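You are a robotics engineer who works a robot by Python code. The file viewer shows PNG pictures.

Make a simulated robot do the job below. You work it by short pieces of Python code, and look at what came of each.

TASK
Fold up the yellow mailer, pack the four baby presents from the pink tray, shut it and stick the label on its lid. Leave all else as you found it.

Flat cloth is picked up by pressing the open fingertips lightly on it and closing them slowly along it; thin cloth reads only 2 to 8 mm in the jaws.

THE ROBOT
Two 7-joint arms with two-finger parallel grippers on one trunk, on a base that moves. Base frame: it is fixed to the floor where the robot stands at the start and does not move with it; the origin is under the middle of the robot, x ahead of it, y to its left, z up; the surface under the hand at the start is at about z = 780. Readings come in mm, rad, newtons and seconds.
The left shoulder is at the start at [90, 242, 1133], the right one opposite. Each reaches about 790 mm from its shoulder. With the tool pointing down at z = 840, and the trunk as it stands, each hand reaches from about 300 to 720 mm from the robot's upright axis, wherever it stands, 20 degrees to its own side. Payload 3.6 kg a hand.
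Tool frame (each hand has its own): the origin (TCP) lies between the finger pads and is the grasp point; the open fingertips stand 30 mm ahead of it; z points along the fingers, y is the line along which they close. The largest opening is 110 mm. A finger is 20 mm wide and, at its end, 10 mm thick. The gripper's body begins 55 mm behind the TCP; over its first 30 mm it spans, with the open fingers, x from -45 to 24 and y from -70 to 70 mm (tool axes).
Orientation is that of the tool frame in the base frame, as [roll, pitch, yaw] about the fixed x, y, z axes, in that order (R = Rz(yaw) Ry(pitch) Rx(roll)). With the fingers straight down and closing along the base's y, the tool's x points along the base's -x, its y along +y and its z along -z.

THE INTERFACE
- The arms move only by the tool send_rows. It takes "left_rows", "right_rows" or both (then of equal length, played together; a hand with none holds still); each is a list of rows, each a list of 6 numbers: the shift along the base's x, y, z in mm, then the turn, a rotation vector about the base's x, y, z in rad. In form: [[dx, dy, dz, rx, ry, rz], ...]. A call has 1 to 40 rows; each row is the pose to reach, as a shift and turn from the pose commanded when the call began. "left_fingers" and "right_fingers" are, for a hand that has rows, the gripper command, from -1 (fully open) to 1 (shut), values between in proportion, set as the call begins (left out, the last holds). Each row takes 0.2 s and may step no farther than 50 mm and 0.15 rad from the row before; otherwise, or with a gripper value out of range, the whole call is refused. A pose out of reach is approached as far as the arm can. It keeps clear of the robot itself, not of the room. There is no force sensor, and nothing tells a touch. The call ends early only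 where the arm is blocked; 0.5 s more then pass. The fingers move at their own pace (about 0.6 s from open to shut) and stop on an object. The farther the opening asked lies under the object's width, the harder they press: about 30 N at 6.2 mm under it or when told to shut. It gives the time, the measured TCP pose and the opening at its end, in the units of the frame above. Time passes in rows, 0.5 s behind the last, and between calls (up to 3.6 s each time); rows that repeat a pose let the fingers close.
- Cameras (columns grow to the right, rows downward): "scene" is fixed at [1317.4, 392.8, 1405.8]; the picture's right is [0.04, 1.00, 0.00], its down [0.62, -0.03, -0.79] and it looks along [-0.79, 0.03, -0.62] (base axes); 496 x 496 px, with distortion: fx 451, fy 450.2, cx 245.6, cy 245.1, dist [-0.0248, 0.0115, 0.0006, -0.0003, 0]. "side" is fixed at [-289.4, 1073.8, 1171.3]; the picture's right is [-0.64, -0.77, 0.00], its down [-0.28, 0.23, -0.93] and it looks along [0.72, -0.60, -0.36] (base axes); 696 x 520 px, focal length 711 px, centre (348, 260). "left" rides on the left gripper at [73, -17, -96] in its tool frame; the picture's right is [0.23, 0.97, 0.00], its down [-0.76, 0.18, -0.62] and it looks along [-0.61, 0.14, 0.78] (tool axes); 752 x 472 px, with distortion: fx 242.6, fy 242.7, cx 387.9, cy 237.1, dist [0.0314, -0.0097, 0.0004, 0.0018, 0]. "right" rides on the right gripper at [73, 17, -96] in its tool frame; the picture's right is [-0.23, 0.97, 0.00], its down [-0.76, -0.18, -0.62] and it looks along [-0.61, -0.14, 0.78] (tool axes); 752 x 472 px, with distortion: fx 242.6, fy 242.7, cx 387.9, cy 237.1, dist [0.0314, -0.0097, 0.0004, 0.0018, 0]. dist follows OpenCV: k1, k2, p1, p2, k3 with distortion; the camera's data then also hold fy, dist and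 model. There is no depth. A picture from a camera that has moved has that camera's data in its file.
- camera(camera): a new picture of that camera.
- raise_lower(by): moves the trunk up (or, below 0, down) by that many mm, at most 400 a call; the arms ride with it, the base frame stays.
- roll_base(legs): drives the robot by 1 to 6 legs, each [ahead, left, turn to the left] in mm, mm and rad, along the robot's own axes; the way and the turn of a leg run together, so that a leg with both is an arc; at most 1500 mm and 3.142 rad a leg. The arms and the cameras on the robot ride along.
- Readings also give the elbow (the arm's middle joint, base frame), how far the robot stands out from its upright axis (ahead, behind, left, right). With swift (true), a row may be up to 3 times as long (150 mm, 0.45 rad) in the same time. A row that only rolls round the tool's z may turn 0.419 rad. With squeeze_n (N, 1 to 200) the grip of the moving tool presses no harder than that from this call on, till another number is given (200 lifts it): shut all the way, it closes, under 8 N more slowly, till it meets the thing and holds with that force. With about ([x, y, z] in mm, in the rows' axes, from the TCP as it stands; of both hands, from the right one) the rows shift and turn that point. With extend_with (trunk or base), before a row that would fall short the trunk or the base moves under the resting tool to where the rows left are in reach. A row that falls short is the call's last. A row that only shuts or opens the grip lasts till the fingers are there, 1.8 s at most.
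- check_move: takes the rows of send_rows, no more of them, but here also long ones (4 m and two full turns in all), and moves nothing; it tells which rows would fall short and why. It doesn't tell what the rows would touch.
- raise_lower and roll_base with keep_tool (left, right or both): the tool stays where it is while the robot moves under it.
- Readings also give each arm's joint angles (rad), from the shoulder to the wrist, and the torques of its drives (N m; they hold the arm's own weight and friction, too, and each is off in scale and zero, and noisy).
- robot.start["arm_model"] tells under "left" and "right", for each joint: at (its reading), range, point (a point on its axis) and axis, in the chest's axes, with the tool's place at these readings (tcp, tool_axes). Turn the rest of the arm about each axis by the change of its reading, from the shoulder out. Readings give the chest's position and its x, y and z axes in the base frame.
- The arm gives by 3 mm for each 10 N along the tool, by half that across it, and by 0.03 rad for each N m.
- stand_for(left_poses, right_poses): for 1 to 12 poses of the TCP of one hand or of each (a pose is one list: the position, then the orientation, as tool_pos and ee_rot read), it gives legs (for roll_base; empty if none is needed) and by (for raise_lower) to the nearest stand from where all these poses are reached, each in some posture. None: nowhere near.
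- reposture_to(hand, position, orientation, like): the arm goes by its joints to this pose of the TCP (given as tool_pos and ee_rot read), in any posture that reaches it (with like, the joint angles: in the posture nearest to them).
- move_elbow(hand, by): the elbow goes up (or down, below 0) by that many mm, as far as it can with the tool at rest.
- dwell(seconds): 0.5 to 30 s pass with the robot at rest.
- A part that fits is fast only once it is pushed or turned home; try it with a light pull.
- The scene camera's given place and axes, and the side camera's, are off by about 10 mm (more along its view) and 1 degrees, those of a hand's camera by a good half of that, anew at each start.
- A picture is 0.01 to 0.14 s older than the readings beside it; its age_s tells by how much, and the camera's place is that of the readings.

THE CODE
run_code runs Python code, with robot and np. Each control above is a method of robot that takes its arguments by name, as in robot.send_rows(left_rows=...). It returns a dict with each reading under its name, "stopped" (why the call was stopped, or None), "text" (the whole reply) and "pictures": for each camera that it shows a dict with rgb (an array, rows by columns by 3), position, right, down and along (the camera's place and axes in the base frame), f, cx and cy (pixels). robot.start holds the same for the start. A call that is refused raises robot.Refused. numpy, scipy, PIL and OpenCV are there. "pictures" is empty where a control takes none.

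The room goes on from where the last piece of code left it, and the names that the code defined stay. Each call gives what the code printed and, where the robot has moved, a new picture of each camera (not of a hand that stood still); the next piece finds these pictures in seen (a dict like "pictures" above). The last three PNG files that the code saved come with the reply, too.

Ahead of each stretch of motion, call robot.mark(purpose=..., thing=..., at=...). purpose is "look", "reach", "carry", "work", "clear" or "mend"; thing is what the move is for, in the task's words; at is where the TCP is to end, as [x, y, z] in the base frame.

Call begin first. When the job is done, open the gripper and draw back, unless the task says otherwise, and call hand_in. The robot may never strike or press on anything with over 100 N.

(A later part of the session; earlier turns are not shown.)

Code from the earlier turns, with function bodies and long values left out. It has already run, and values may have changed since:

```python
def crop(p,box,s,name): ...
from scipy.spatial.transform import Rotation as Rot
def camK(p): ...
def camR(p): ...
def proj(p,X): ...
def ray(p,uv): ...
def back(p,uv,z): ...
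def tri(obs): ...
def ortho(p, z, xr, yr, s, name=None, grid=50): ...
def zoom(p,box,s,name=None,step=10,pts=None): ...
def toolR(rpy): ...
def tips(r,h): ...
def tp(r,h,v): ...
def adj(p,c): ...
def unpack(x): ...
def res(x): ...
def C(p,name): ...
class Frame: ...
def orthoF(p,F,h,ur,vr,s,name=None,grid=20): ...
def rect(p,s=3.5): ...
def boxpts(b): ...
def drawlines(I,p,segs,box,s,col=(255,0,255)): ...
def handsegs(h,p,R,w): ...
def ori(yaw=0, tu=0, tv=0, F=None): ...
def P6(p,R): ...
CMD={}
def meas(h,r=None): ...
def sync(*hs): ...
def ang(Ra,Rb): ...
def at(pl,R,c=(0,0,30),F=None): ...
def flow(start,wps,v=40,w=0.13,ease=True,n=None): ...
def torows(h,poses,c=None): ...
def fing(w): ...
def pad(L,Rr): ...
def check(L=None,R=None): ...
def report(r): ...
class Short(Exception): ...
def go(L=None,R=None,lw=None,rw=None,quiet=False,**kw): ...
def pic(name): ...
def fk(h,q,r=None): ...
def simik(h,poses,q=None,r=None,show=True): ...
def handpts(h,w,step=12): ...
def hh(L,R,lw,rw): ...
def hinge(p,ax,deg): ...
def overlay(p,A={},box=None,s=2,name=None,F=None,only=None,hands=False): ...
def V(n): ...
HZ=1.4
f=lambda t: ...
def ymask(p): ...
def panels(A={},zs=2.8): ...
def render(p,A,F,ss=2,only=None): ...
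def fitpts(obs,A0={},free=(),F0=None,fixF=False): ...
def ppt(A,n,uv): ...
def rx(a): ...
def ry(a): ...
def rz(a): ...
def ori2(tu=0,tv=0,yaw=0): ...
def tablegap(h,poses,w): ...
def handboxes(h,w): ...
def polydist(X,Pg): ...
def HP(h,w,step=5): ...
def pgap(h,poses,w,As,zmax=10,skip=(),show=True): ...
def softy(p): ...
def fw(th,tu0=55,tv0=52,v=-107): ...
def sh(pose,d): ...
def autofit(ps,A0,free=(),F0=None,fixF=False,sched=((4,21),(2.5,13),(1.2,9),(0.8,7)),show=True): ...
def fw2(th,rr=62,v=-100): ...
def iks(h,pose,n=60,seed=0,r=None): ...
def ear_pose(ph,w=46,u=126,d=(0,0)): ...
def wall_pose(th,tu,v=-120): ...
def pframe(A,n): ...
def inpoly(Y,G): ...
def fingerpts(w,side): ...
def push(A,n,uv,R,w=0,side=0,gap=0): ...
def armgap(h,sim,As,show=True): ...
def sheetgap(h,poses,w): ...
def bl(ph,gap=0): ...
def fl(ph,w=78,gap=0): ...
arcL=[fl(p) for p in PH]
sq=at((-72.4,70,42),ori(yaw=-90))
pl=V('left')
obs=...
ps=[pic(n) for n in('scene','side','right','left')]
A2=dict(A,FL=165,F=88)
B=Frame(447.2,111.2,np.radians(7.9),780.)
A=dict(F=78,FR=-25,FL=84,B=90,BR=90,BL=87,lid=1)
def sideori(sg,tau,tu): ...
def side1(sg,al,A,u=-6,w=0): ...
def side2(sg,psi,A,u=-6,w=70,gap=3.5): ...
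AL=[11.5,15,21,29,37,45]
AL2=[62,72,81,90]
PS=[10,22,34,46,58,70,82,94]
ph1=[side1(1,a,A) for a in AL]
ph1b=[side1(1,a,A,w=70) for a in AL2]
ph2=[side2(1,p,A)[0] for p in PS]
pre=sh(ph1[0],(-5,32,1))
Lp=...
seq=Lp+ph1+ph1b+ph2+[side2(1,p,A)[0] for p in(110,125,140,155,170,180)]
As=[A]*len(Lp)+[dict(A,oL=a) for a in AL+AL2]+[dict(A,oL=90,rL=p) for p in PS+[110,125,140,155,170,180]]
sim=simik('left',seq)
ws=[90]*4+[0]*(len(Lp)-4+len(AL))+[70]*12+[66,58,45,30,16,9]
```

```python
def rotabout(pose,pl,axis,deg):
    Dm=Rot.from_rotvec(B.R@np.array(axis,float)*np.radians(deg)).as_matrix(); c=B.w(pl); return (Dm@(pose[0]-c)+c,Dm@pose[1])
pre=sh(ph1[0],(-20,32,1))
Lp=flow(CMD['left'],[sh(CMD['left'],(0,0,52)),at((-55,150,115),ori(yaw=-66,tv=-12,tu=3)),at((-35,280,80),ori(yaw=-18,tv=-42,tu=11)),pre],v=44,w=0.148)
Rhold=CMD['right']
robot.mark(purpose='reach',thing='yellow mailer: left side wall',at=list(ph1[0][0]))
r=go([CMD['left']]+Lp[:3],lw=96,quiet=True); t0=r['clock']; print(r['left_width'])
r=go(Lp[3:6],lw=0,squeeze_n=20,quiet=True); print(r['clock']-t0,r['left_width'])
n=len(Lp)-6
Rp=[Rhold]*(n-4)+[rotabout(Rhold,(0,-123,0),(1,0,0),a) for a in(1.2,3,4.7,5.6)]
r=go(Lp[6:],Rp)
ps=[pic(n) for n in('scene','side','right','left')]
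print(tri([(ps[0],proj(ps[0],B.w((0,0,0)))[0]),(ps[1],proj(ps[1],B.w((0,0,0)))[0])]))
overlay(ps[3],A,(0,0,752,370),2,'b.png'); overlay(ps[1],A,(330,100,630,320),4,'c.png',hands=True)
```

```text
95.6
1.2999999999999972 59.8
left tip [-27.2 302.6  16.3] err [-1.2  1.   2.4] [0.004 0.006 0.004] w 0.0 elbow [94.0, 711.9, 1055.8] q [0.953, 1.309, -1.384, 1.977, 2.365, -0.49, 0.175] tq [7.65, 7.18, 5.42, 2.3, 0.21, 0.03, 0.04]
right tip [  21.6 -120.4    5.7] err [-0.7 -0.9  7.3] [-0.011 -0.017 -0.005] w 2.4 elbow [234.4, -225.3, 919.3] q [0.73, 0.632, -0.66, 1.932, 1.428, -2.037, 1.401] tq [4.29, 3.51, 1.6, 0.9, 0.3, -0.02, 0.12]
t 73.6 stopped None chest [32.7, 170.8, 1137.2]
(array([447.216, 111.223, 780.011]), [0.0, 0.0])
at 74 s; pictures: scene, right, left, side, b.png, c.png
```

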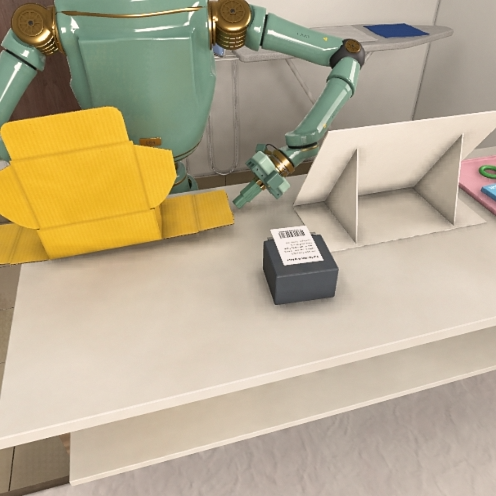

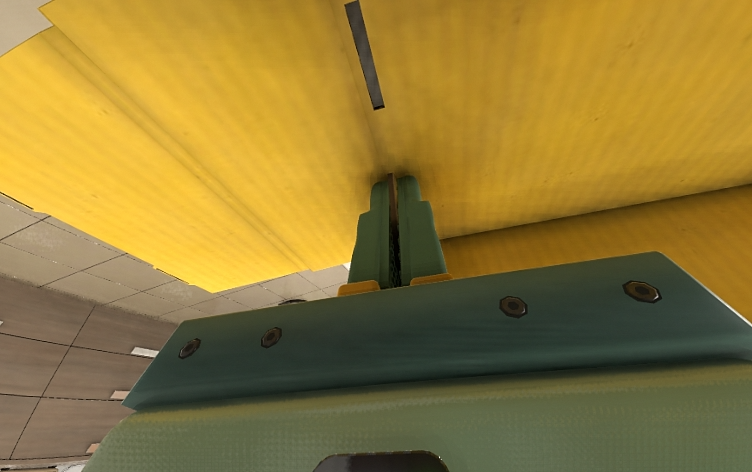

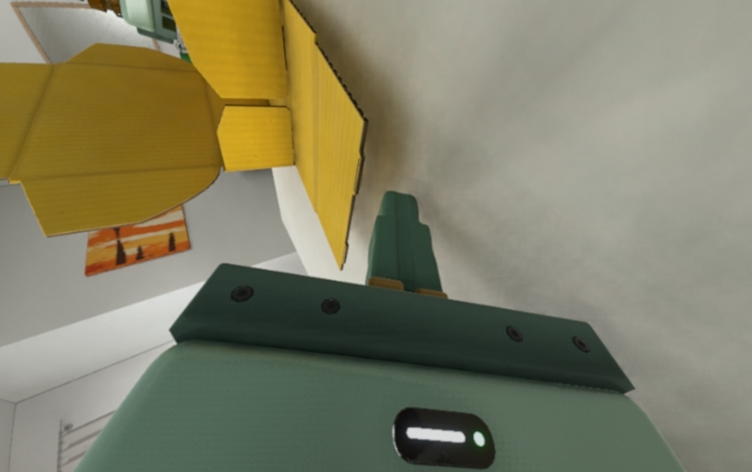

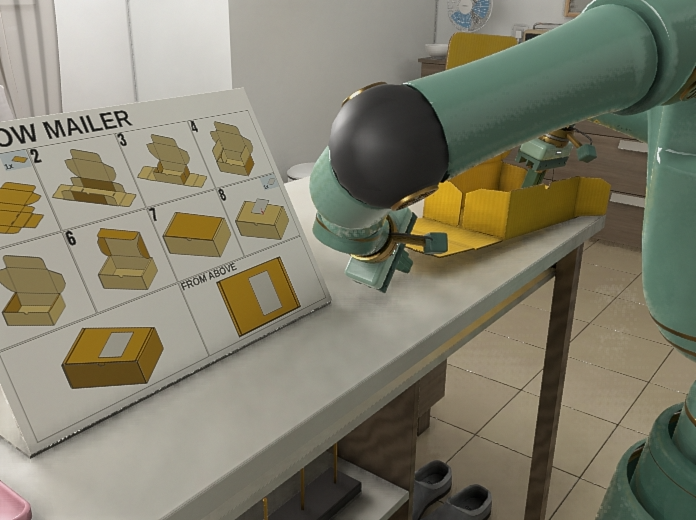

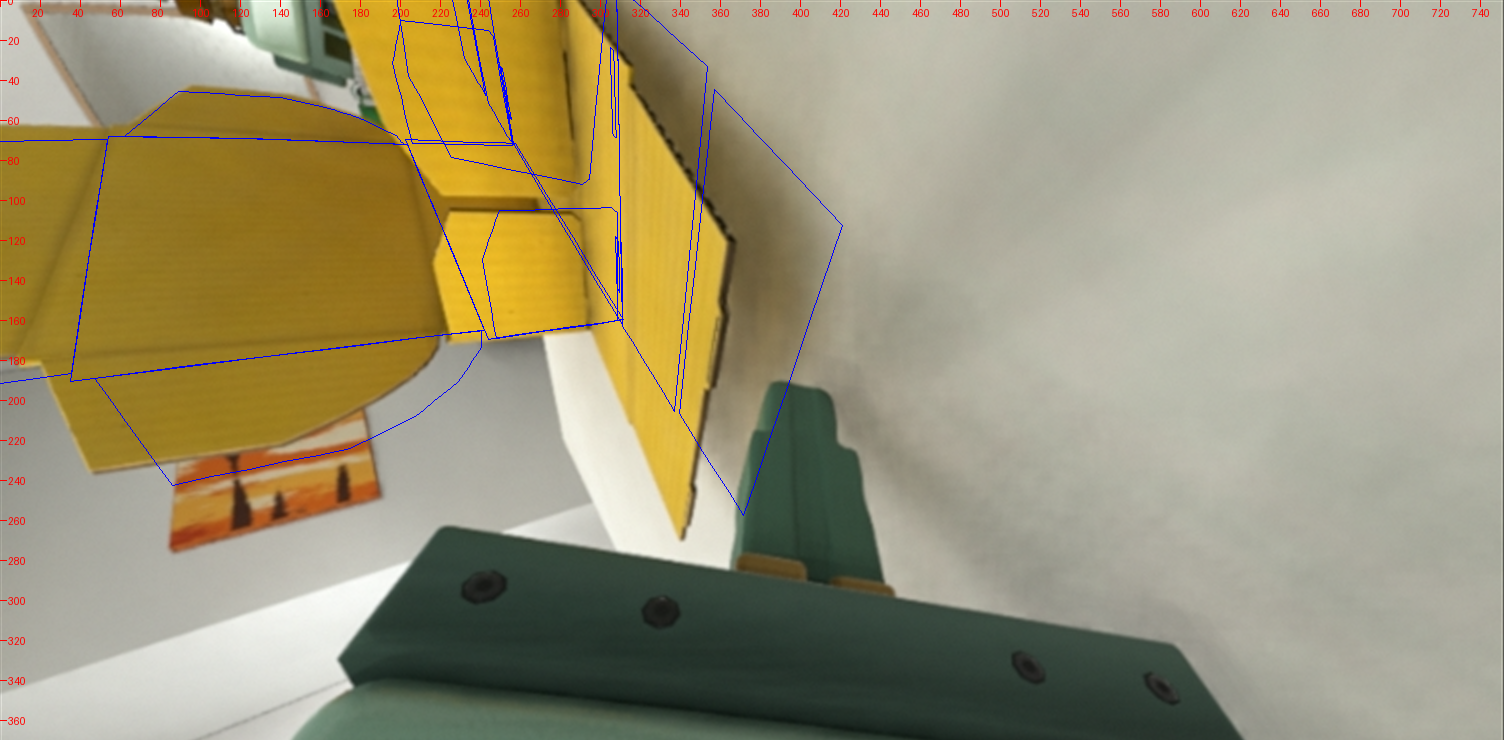

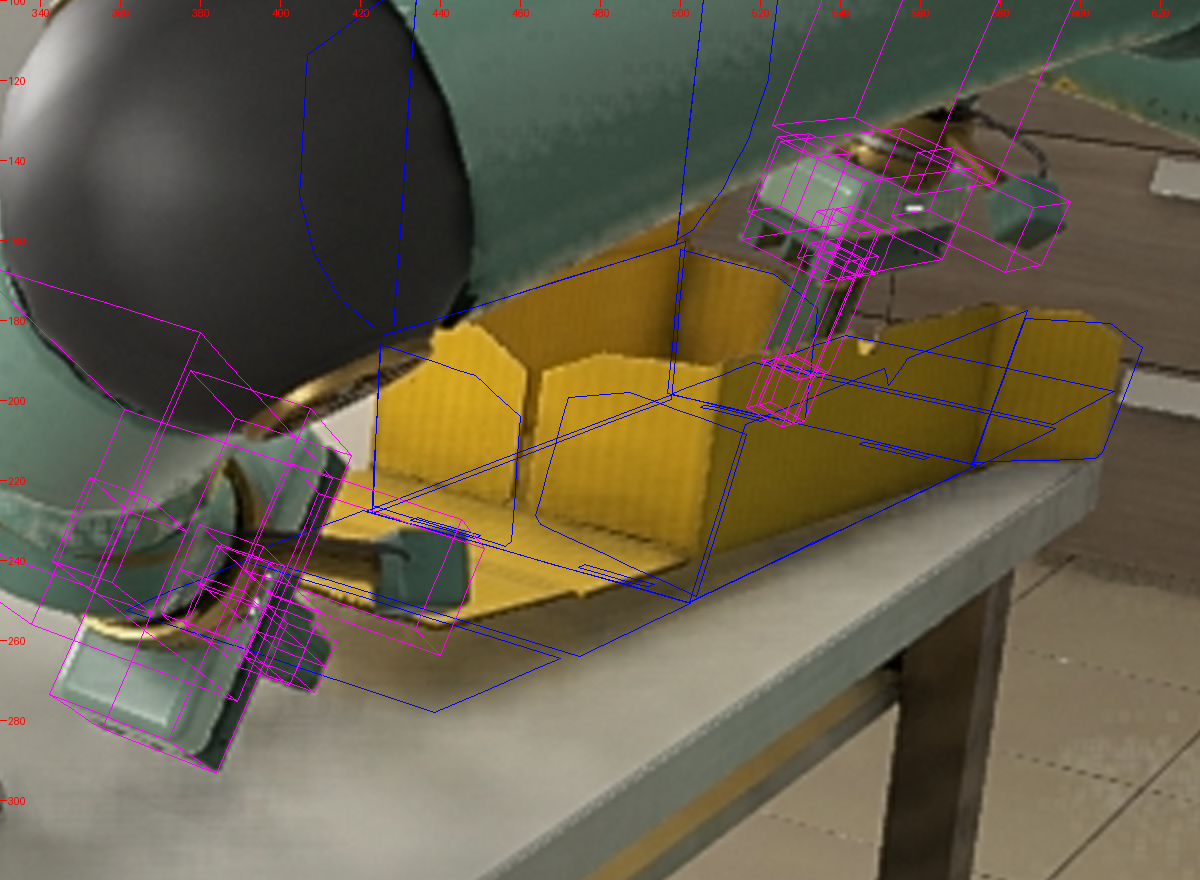

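```python
for o in([(ps[3],(366,119.5)),(ps[1],(439.5,255.5))],[(ps[3],(341,270)),(ps[0],(233.5,223))]):
    X,e=tri(o); print(B.l(X).round(1),e)
p,R=meas('left'); print(B.l(p+R@np.array([[0,-9,30],[0,9,30]]).T.T[0]),B.l(p+R@np.array([0,9,30])))
zoom(ps[0],(140,160,280,250),8,'a.png')
```

```text
[-73.5 286.   38. ] [0.2, 0.2]
[ 75.6 282.1  35.7] [0.5, 0.5]
[-27.131 297.36   23.671] [-27.255 307.742   8.967]
at 74 s; pictures: a.png
```

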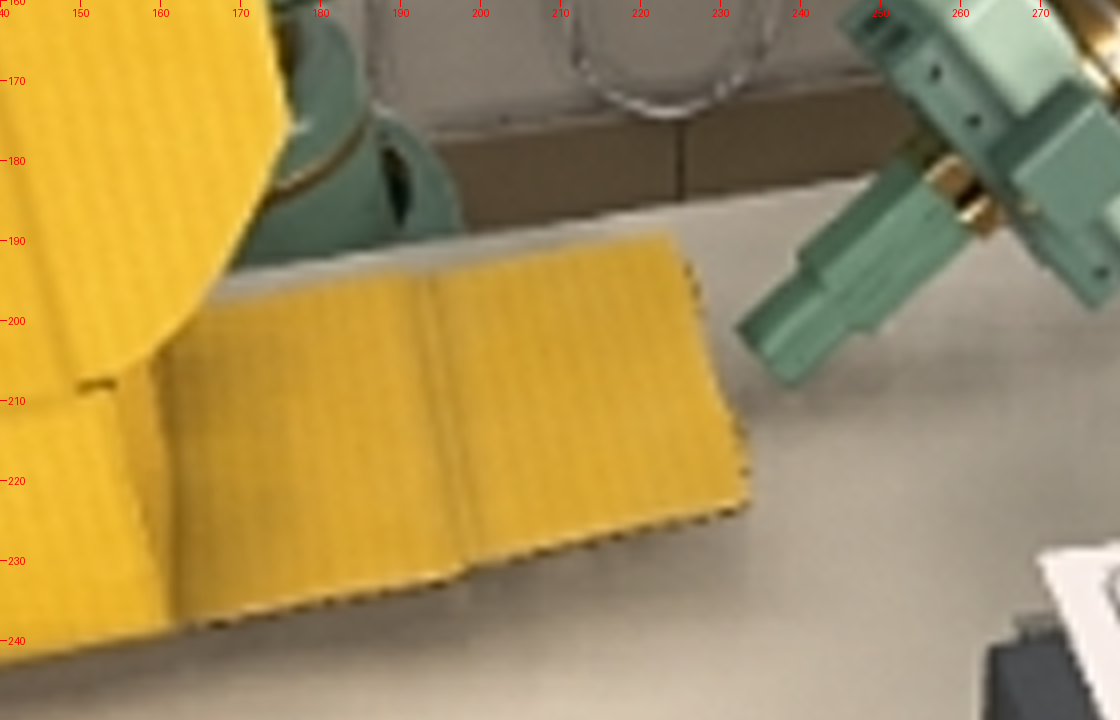

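```python
Lp=flow(CMD['left'],[sh(ph1[0],(0,0,-1))],n=3)
robot.mark(purpose='work',thing='yellow mailer: raise left side wall',at=list(ph1[-1][0]))
Rp=[CMD['right']]*3+[rotabout(Rhold,(0,-123,0),(1,0,0),a) for a in(4.2,2.2,0.5,-0.8)]
r=go(Lp+[ph1[0]]+ph1[1:],Rp)
ps=[pic(n) for n in('scene','side','right','left')]
A2=dict(A,oL=44)
overlay(ps[3],A2,(0,0,752,370),2,'b.png'); overlay(ps[1],A2,(330,100,630,320),4,'c.png'); overlay(ps[0],A2,(0,100,290,280),5,'a.png')
```

```text
left tip [ -9.8 225.9  91.4] err [-3.8  0.   2.1] [0.004 0.002 0.001] w 0.0 elbow [146.8, 700.8, 1073.6] q [1.346, 1.189, -1.562, 2.108, 1.977, -0.531, 0.834] tq [8.74, 2.13, 6.52, 2.23, 0.4, 0.53, -0.07]
right tip [  21.8 -119.4    5.8] err [-0.4 -0.5  7.7] [ 0.013 -0.016 -0.002] w 2.4 elbow [246.6, -220.3, 918.7] q [0.77, 0.609, -0.721, 1.934, 1.412, -2.129, 1.48] tq [5.28, 2.36, 1.99, 0.82, 0.27, 0.21, -0.01]
t 75.7 stopped None chest [32.3, 170.3, 1137.6]
at 76 s; pictures: scene, right, left, side, b.png, c.png, a.png
```

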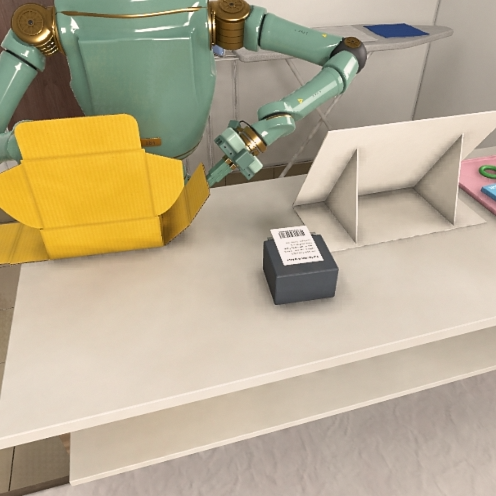

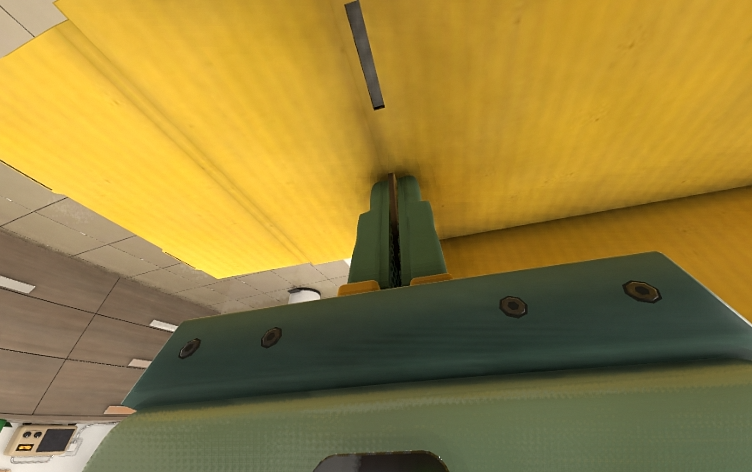

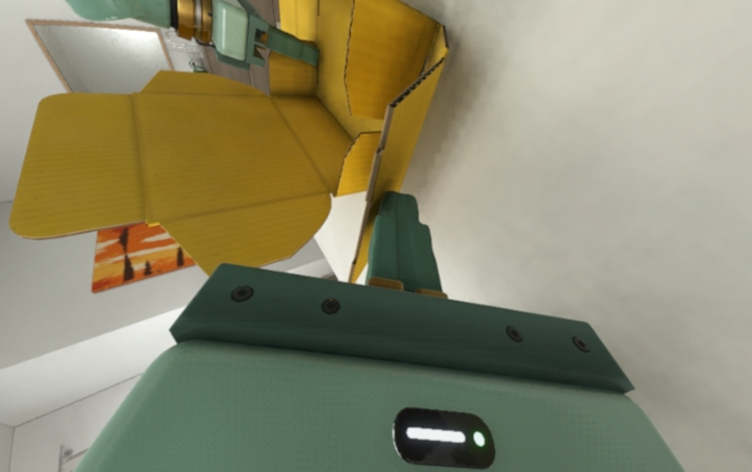

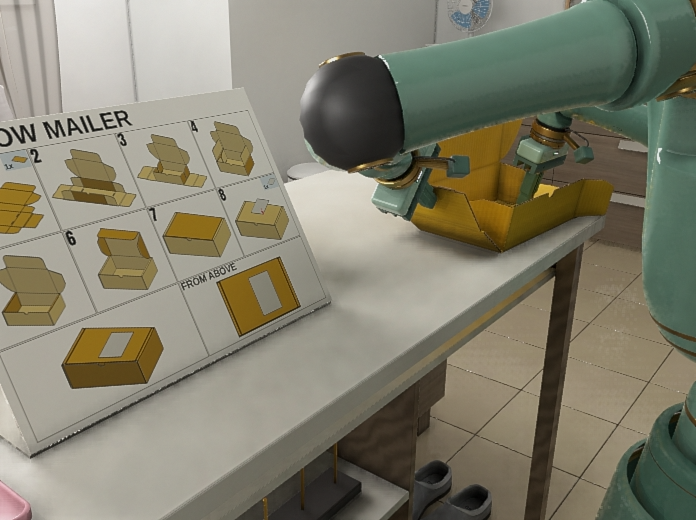

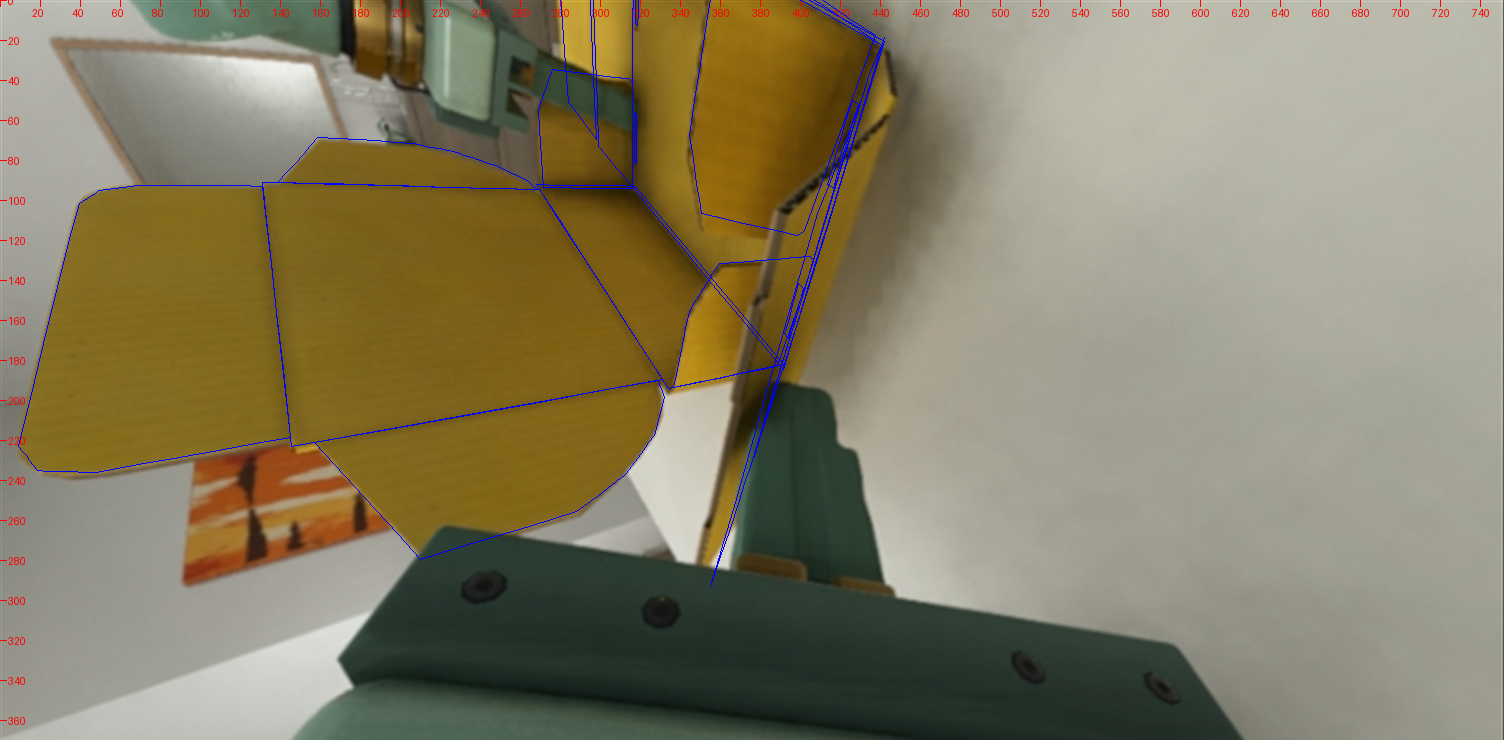

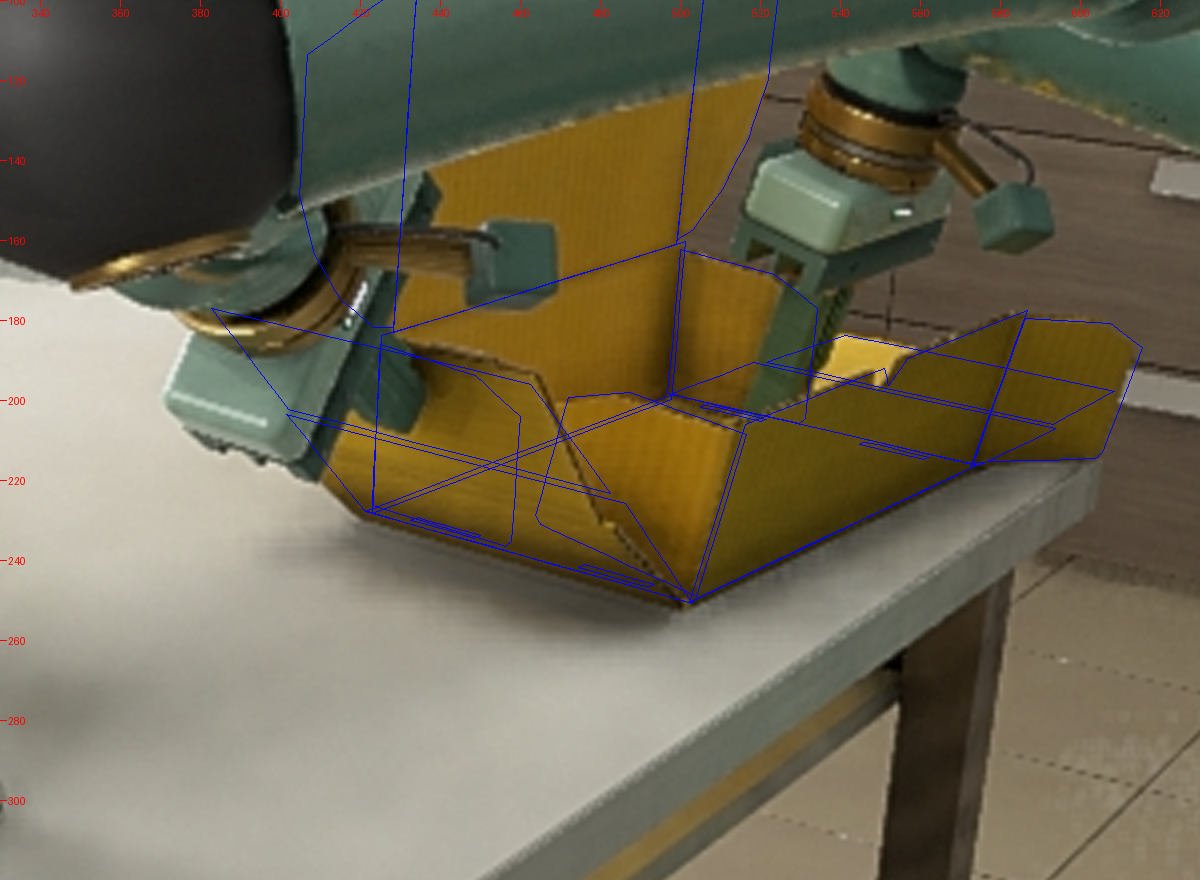

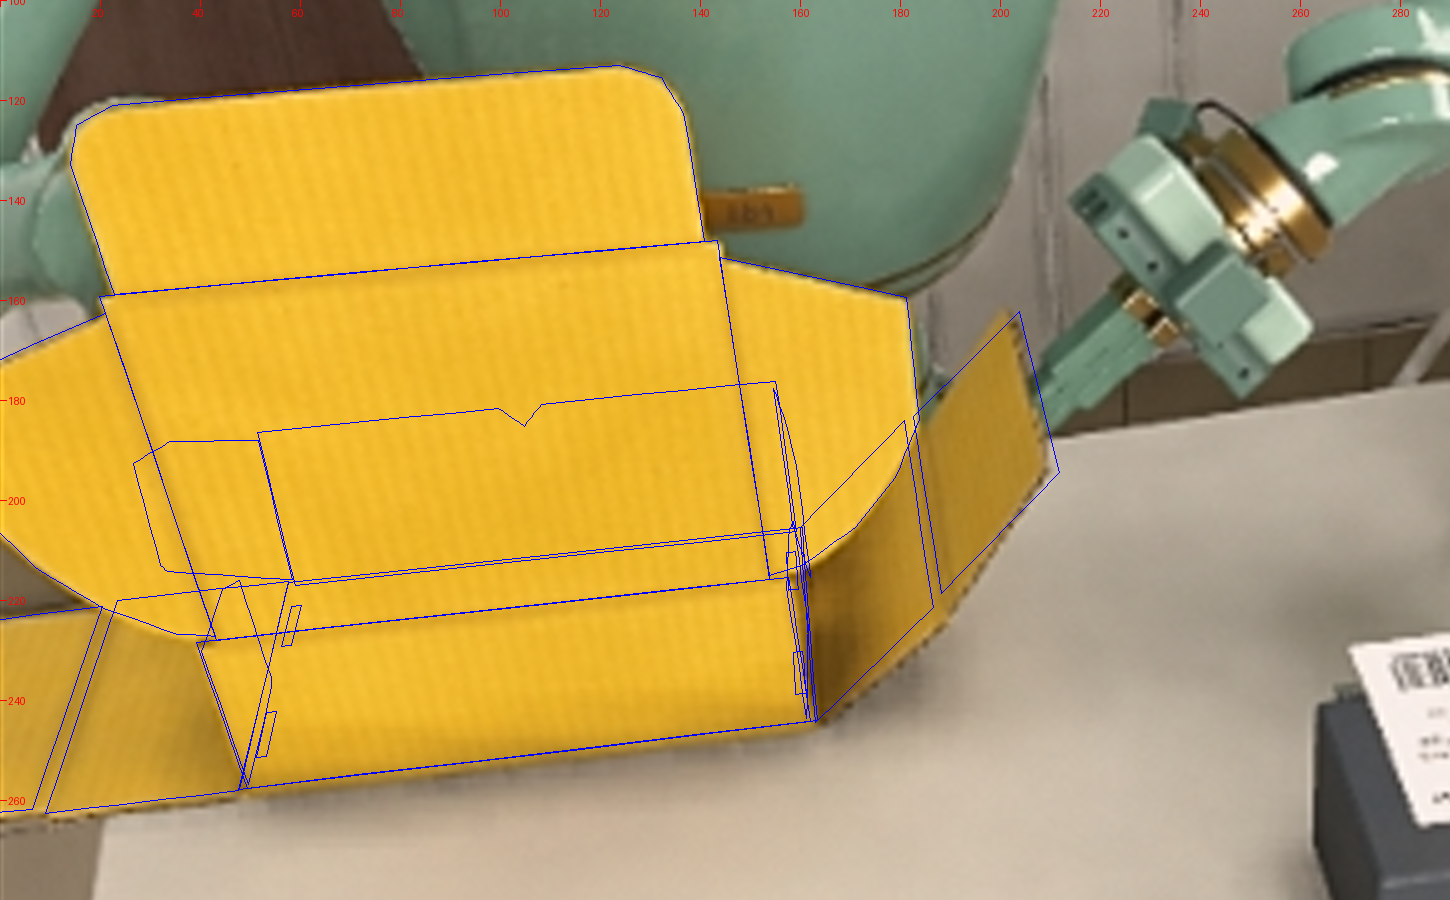

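```python
sc_,sd_,pr_,pl_=ps
zoom(pl_,(0,60,420,300),3.5,'a.png',20)
obs=[(pl_,'wL',(226,181),(289,255.5)),(pl_,'wR',(281,-181),(159,68.5)),(pl_,'lid',(312,112),(146,225)),(pl_,'lid',(312,-112),(131,91)),(pl_,'BL',(153,120),(335,196)),
(sc_,'wL',(281,181),(181.3,159.7)),(sc_,'wL',(226,181),(183.8,183.5)),(sc_,'lid',(312,112),(143.4,148.3)),(sc_,'lid',(312,-112),(20,159)),(sc_,'base',(79,-123),(48,258.5)),(sc_,'base',(79,123),(163.5,244.5)),
(sc_,'iL',(73,283.5),(209.5,193.5)),(sc_,'iL',(-73,283.5),(201.3,162.3)),(pl_,'iL',(-73,283.5),(389,106)),(sd_,'iL',(-73,283.5),(464,193)),(sd_,'oL',(-80,202),(482.5,231)),(pl_,'oL',(-80,202),(447,48)),
(pr_,'base',(-25.5,-116.8),(379,108)),(sd_,'base',(-79,123),(501.5,251)),(sd_,'F',(-157,120),(514,205.5)),(sd_,'F',(-157,-120),(585,177))]
F1,A1=fitpts(obs,dict(A,oL=40,rL=13),('B','lid','oL','rL','F'))
for q in((226,181),(200,169),(178,150),(162,126)): print(q,ppt(A1,'wL',q).round(1))
```

```text
frame [448.7 111.9 780. ] 7.69 {'B': np.float64(90.2), 'lid': np.float64(1.2), 'oL': np.float64(38.3), 'rL': np.float64(17.2), 'F': np.float64(79.3)} res [-0.6  1.6 -0.2  0.1  0.2 -1.   0.1  0.1  1.8 -0.9  0.2  0.   0.2  0.8  0.2 -0.1  0.1  0.2 -0.1 -0.4  0.1  0.1 -0.6  0.4 -0.  -0.7  0.5 -0.4 -0.1
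 -0.8 -0.  -0.8  0.   0.4 -0.4  0.1 -0.7 -0.5 -0.1  0.1  0.1  0.1]
(226, 181) [ 75.7 181.  148.3]
(200, 169) [ 76.3 169.  122.4]
(178, 150) [ 76.9 150.  100.4]
(162, 126) [ 77.2 126.   84.4]
at 76 s; pictures: a.png
```

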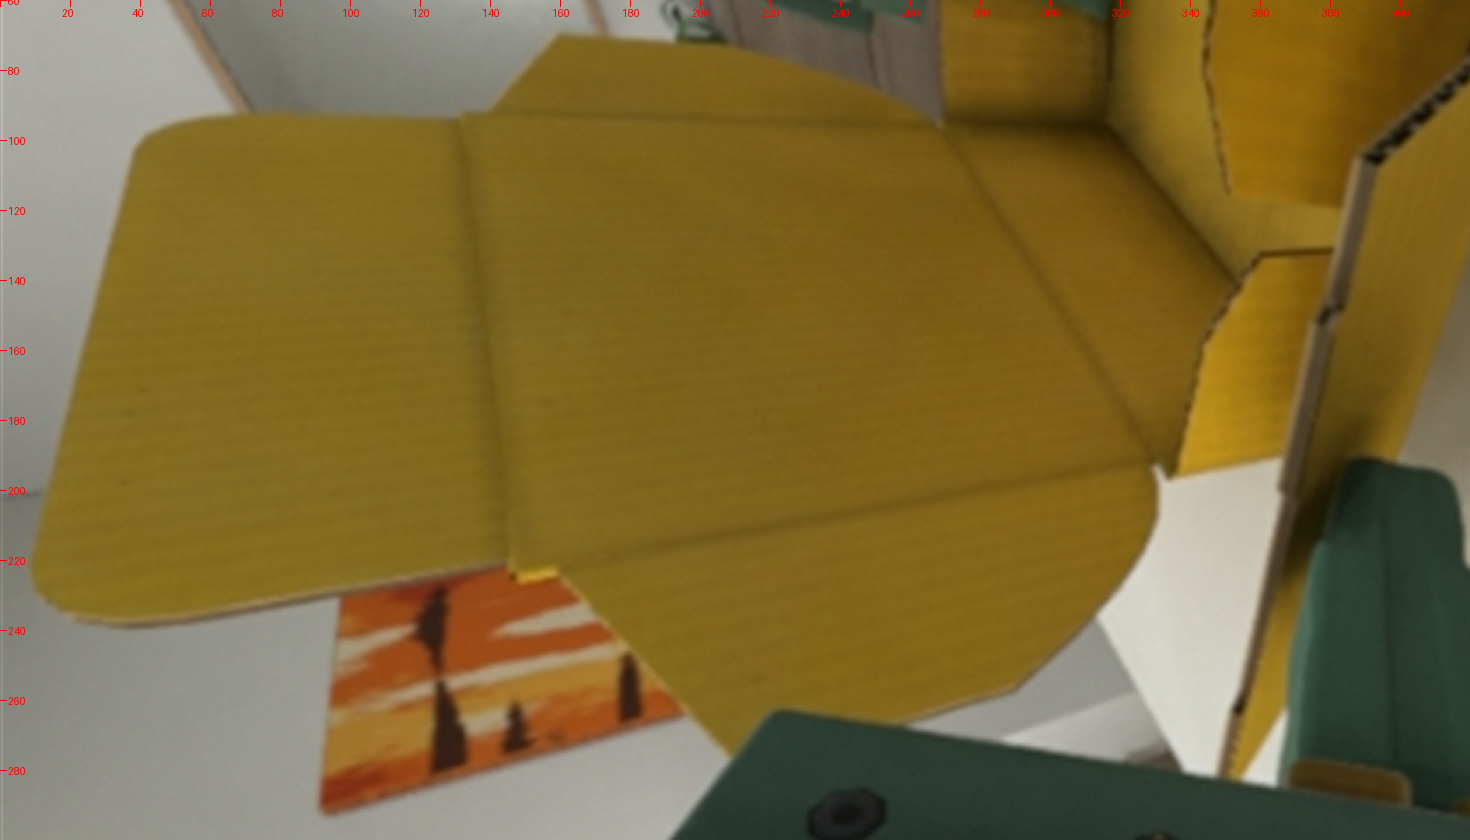

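```python
B=Frame(448.2,111.6,np.radians(7.75),780.); A=dict(A,F=79.5,B=90,lid=1)
def sideAB(sg,al,psi,A,u=-6,w=70,rr=56):
    n='L' if sg>0 else 'R'; A2=dict(A); A2['o'+n]=al; A2['r'+n]=psi
    tau=np.interp(al+psi,[88,120,150,180,200,225],[55,50,36,17,8,0]); R=sideori(sg,tau,np.interp(al+psi,[60,180],[11,0]))
    P=push(A2,'i'+n,(u,sg*(208+rr)),R,w=w,side=-sg)
    X=B.l(fingerpts(w,sg)@R.T+P[0]); g=min(polydist(X,panels(A2,HZ)[k+n]).min() for k in 'oi')-HZ
    return P,round(g,1)
AP=[(58,30),(66,37),(74,44),(82,51),(90,58),(90,70),(90,82),(90,94)]
out=[sideAB(1,a,p,A) for a,p in AP]
for (P,g),ap in zip(out,AP): print(ap,B.l(P[0]+30*P[1][:,2]).round(),g)
r=go(flow(CMD['left'],[out[0][0]],n=2),quiet=True)
r=go([out[0][0],out[1][0],out[2][0]],lw=70,squeeze_n=200)
ps=[pic(n) for n in('scene','side','right','left')]
A2=dict(A,oL=74,rL=44)
overlay(ps[3],A2,(0,0,752,370),2,'b.png'); overlay(ps[1],A2,(330,100,630,320),4,'c.png'); overlay(ps[0],A2,(0,100,290,280),5,'a.png')
```

```text
(58, 30) [ -6. 196.  98.] 47.0
(66, 37) [ -6. 171. 104.] 34.1
(74, 44) [ -6. 145. 104.] 20.9
(82, 51) [ -6. 124. 101.] 13.4
(90, 58) [ -6. 105.  94.] 8.2
(90, 70) [ -6. 102.  87.] 7.5
(90, 82) [ -6. 100.  81.] 8.1
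(90, 94) [ -6. 100.  73.] 9.6
left tip [ -9.5 145.3 106.5] err [-3.7 -0.1  2.4] [0.003 0.002 0.006] w 69.8 elbow [223.1, 658.8, 1077.6] q [1.506, 0.92, -1.627, 2.072, 1.759, -0.658, 1.29] tq [11.12, 0.83, 6.8, 1.87, 0.25, 0.57, -0.07]
right tip [  21.1 -119.6    5.7] err [-0.4 -0.4  7.6] [ 0.013 -0.016 -0.002] w 2.4 elbow [246.6, -220.3, 918.7] q [0.77, 0.609, -0.721, 1.934, 1.412, -2.129, 1.478] tq [5.39, 2.57, 1.99, 0.48, 0.37, 0.26, -0.02]
t 78.1 stopped None chest [32.2, 170.3, 1137.6]
at 78 s; pictures: scene, left, side, b.png, c.png, a.png
```

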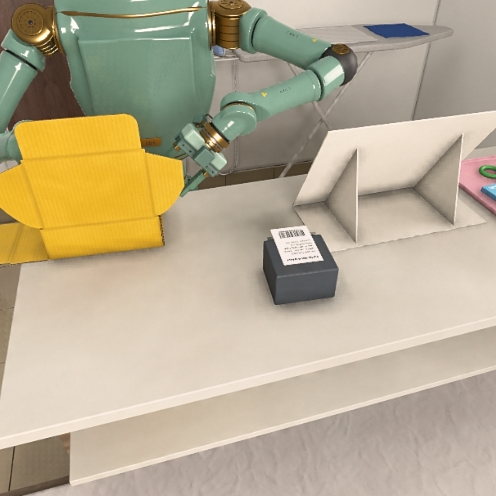

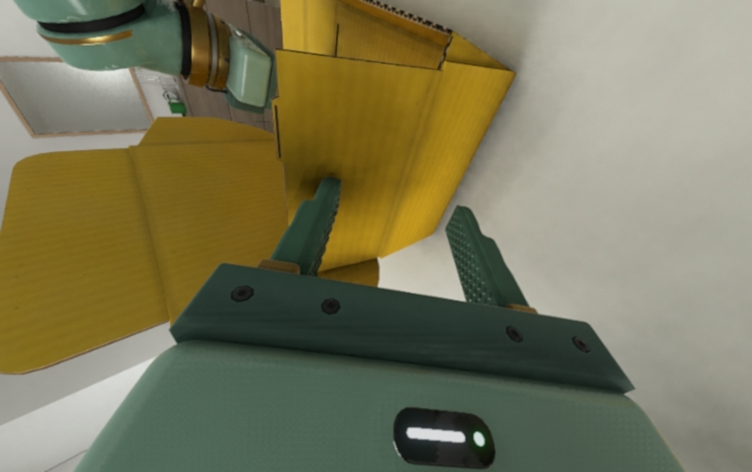

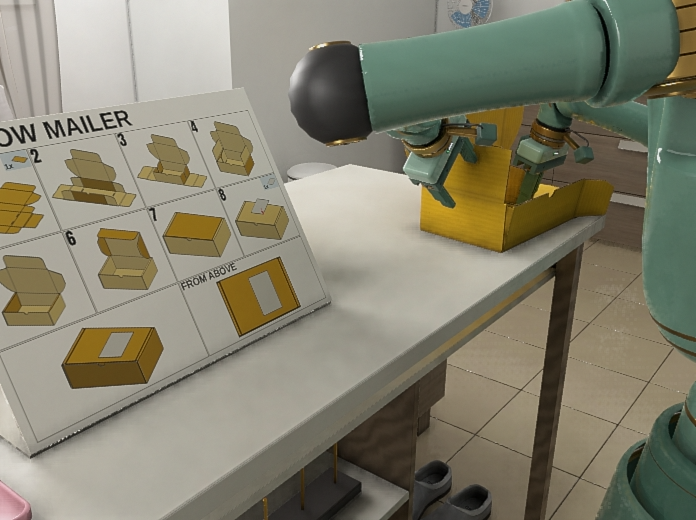

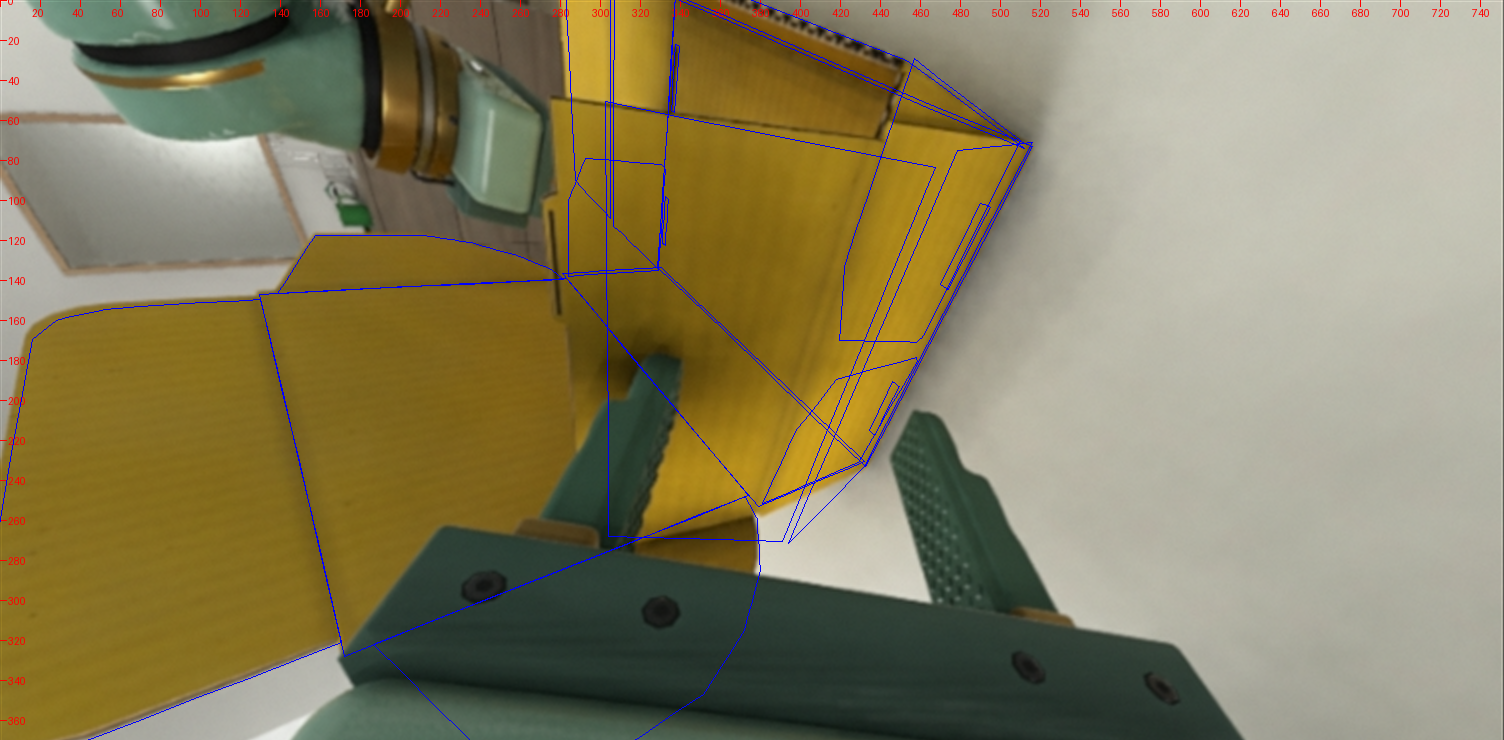

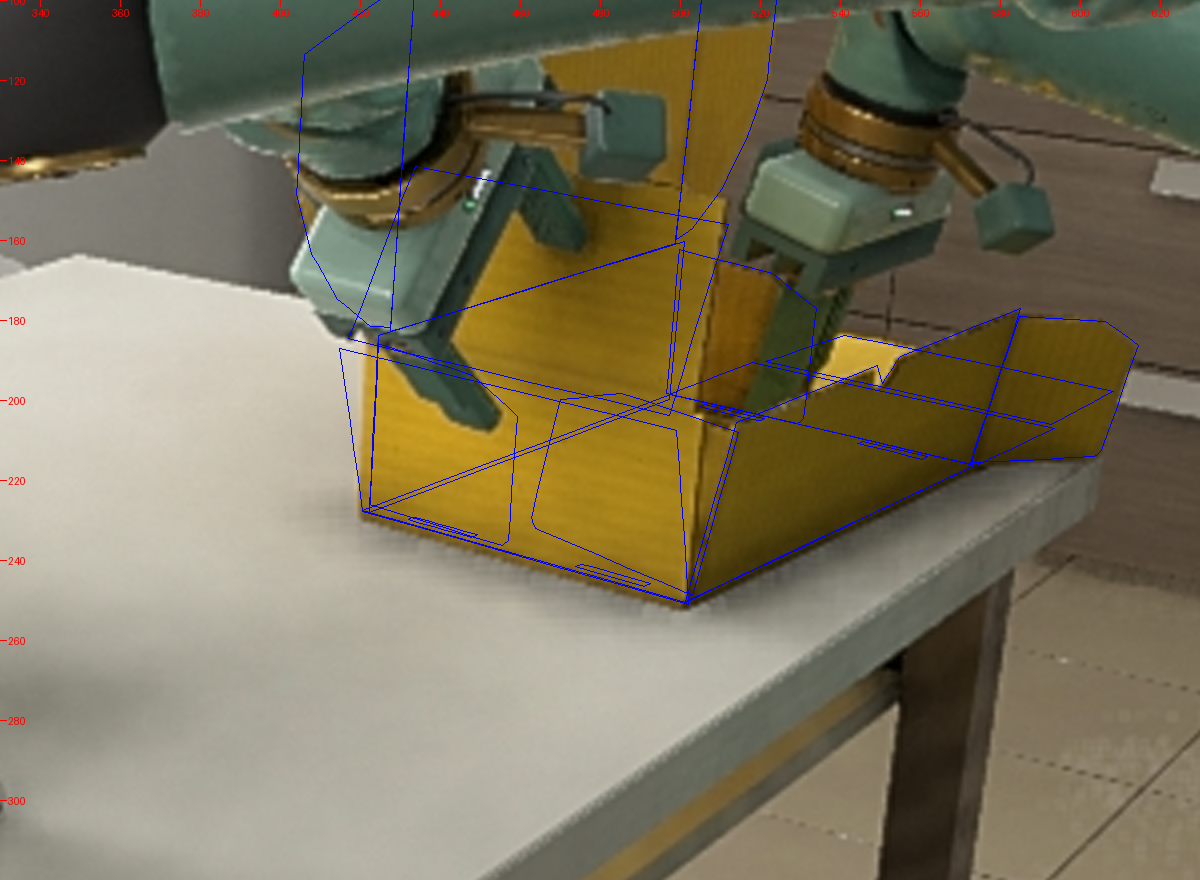

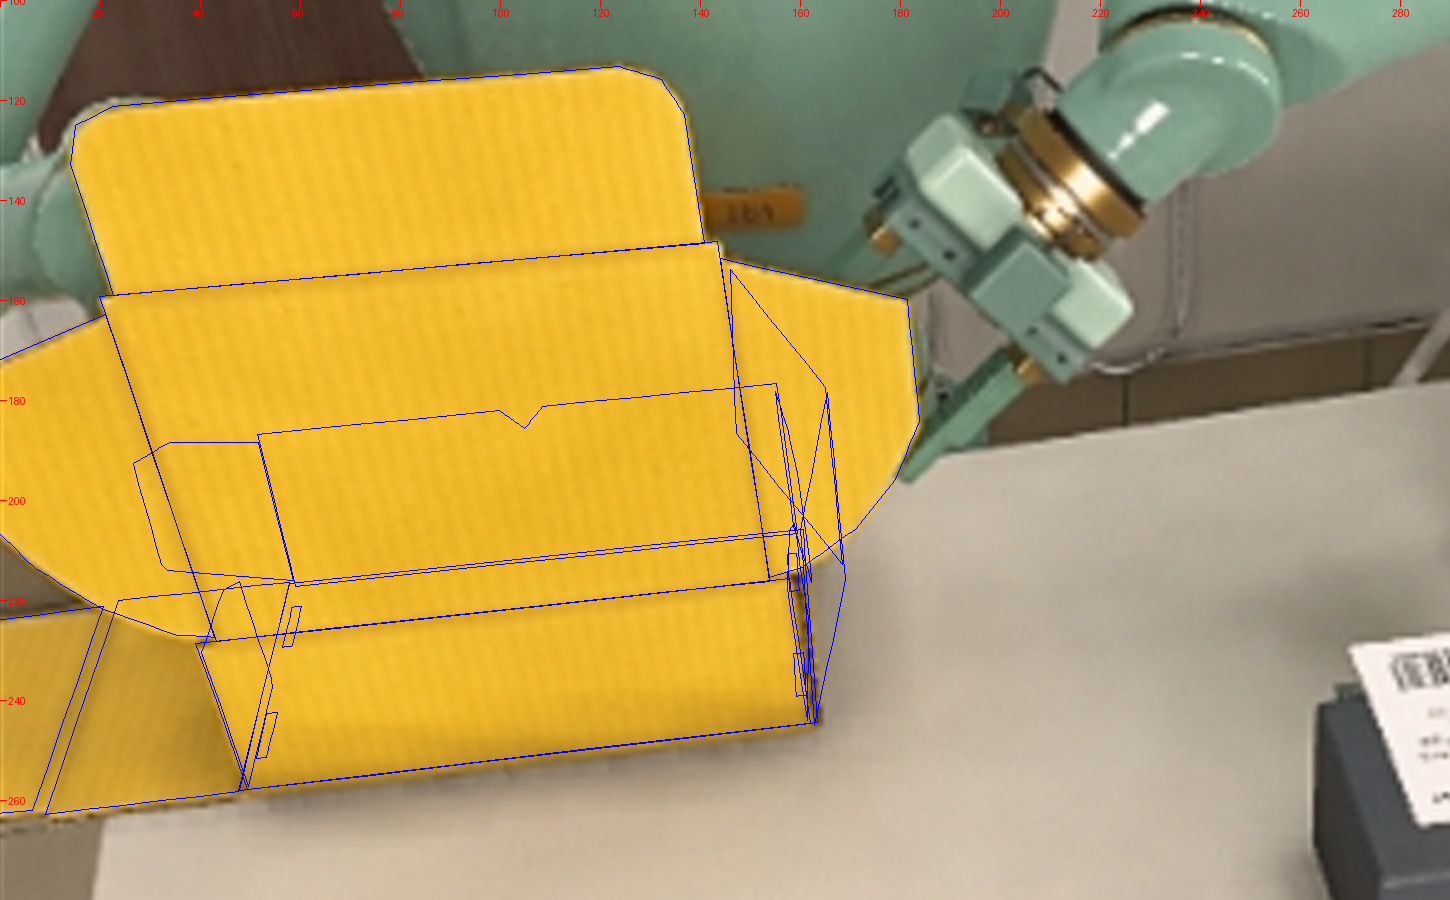

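```python
CMD['left']=(CMD['left'][0]+B.R@np.array([-2.5,0.3,2.2]),CMD['left'][1])
def side2(sg,psi,A,u=-6,w=70,gap=3.5,rr=57):
    n='L' if sg>0 else 'R'; A2=dict(A); A2['o'+n]=90; A2['r'+n]=psi
    tau=np.interp(psi,[10,45,90,110,135],[50,40,17,8,0]); R=sideori(sg,tau,np.interp(psi,[10,90],[5,0]))
    uv=(u,sg*(208+np.interp(psi,[10,60],[46,rr])))
    for it in range(4):
        P=push(A2,'i'+n,uv,R,w=w,side=-sg)
        so=123-sg*B.l(P[0]+R@np.array([0,sg*w/2,30]))[1]
        if psi<=100: break
        w=min(w+so+HZ+gap*np.interp(psi,[150,180],[1,0]),110)
    X=B.l(fingerpts(w,sg)@R.T+P[0]); g=min(polydist(X,panels(A2,HZ)[k+n]).min() for k in 'oi')-HZ
    return P,w,g
PS=[22,35,48,61,74,87,100]
out=[side2(1,p,A) for p in PS]
for (P,w,g),p in zip(out,PS): print(p,B.l(P[0]+30*P[1][:,2]).round(),w,round(g,1))
robot.mark(purpose='work',thing='yellow mailer: roll left inner wall over the ears',at=list(side2(1,180,A)[0][0]))
r=go([o[0] for o in out])
ps=[pic(n) for n in('scene','side','right','left')]
A2=dict(A,oL=90,rL=100)
overlay(ps[3],A2,(100,0,600,330),3,'b.png'); overlay(ps[1],A2,(390,120,570,270),7,'c.png')
```

```text
22 [ -6. 134. 104.] 70 32.8
35 [ -6. 122. 103.] 70 23.4
48 [ -6. 112.  99.] 70 14.8
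61 [ -6. 104.  94.] 70 9.3
74 [ -6. 100.  86.] 70 7.7
87 [-6. 99. 78.] 70 7.8
100 [ -6. 100.  69.] 70 9.6
left tip [-4.5 99.4 71.4] err [ 1.3 -0.4  2.6] [-0.001 -0.004  0.003] w 69.9 elbow [331.0, 515.4, 1149.7] q [1.847, 0.356, -1.881, 1.777, 1.953, -1.248, 1.813] tq [13.42, -0.56, 5.06, -0.51, 0.1, -0.13, 0.02]
right tip [  21.1 -119.5    5.7] err [-0.4 -0.3  7.6] [ 0.011 -0.016 -0.003] w 2.4 elbow [246.6, -220.3, 918.7] q [0.77, 0.607, -0.723, 1.934, 1.412, -2.131, 1.482] tq [5.1, 3.75, 1.86, 0.23, 0.05, -0.46, -0.07]
t 79.8 stopped None chest [32.3, 170.1, 1137.6]
at 80 s; pictures: scene, left, side, b.png, c.png
```

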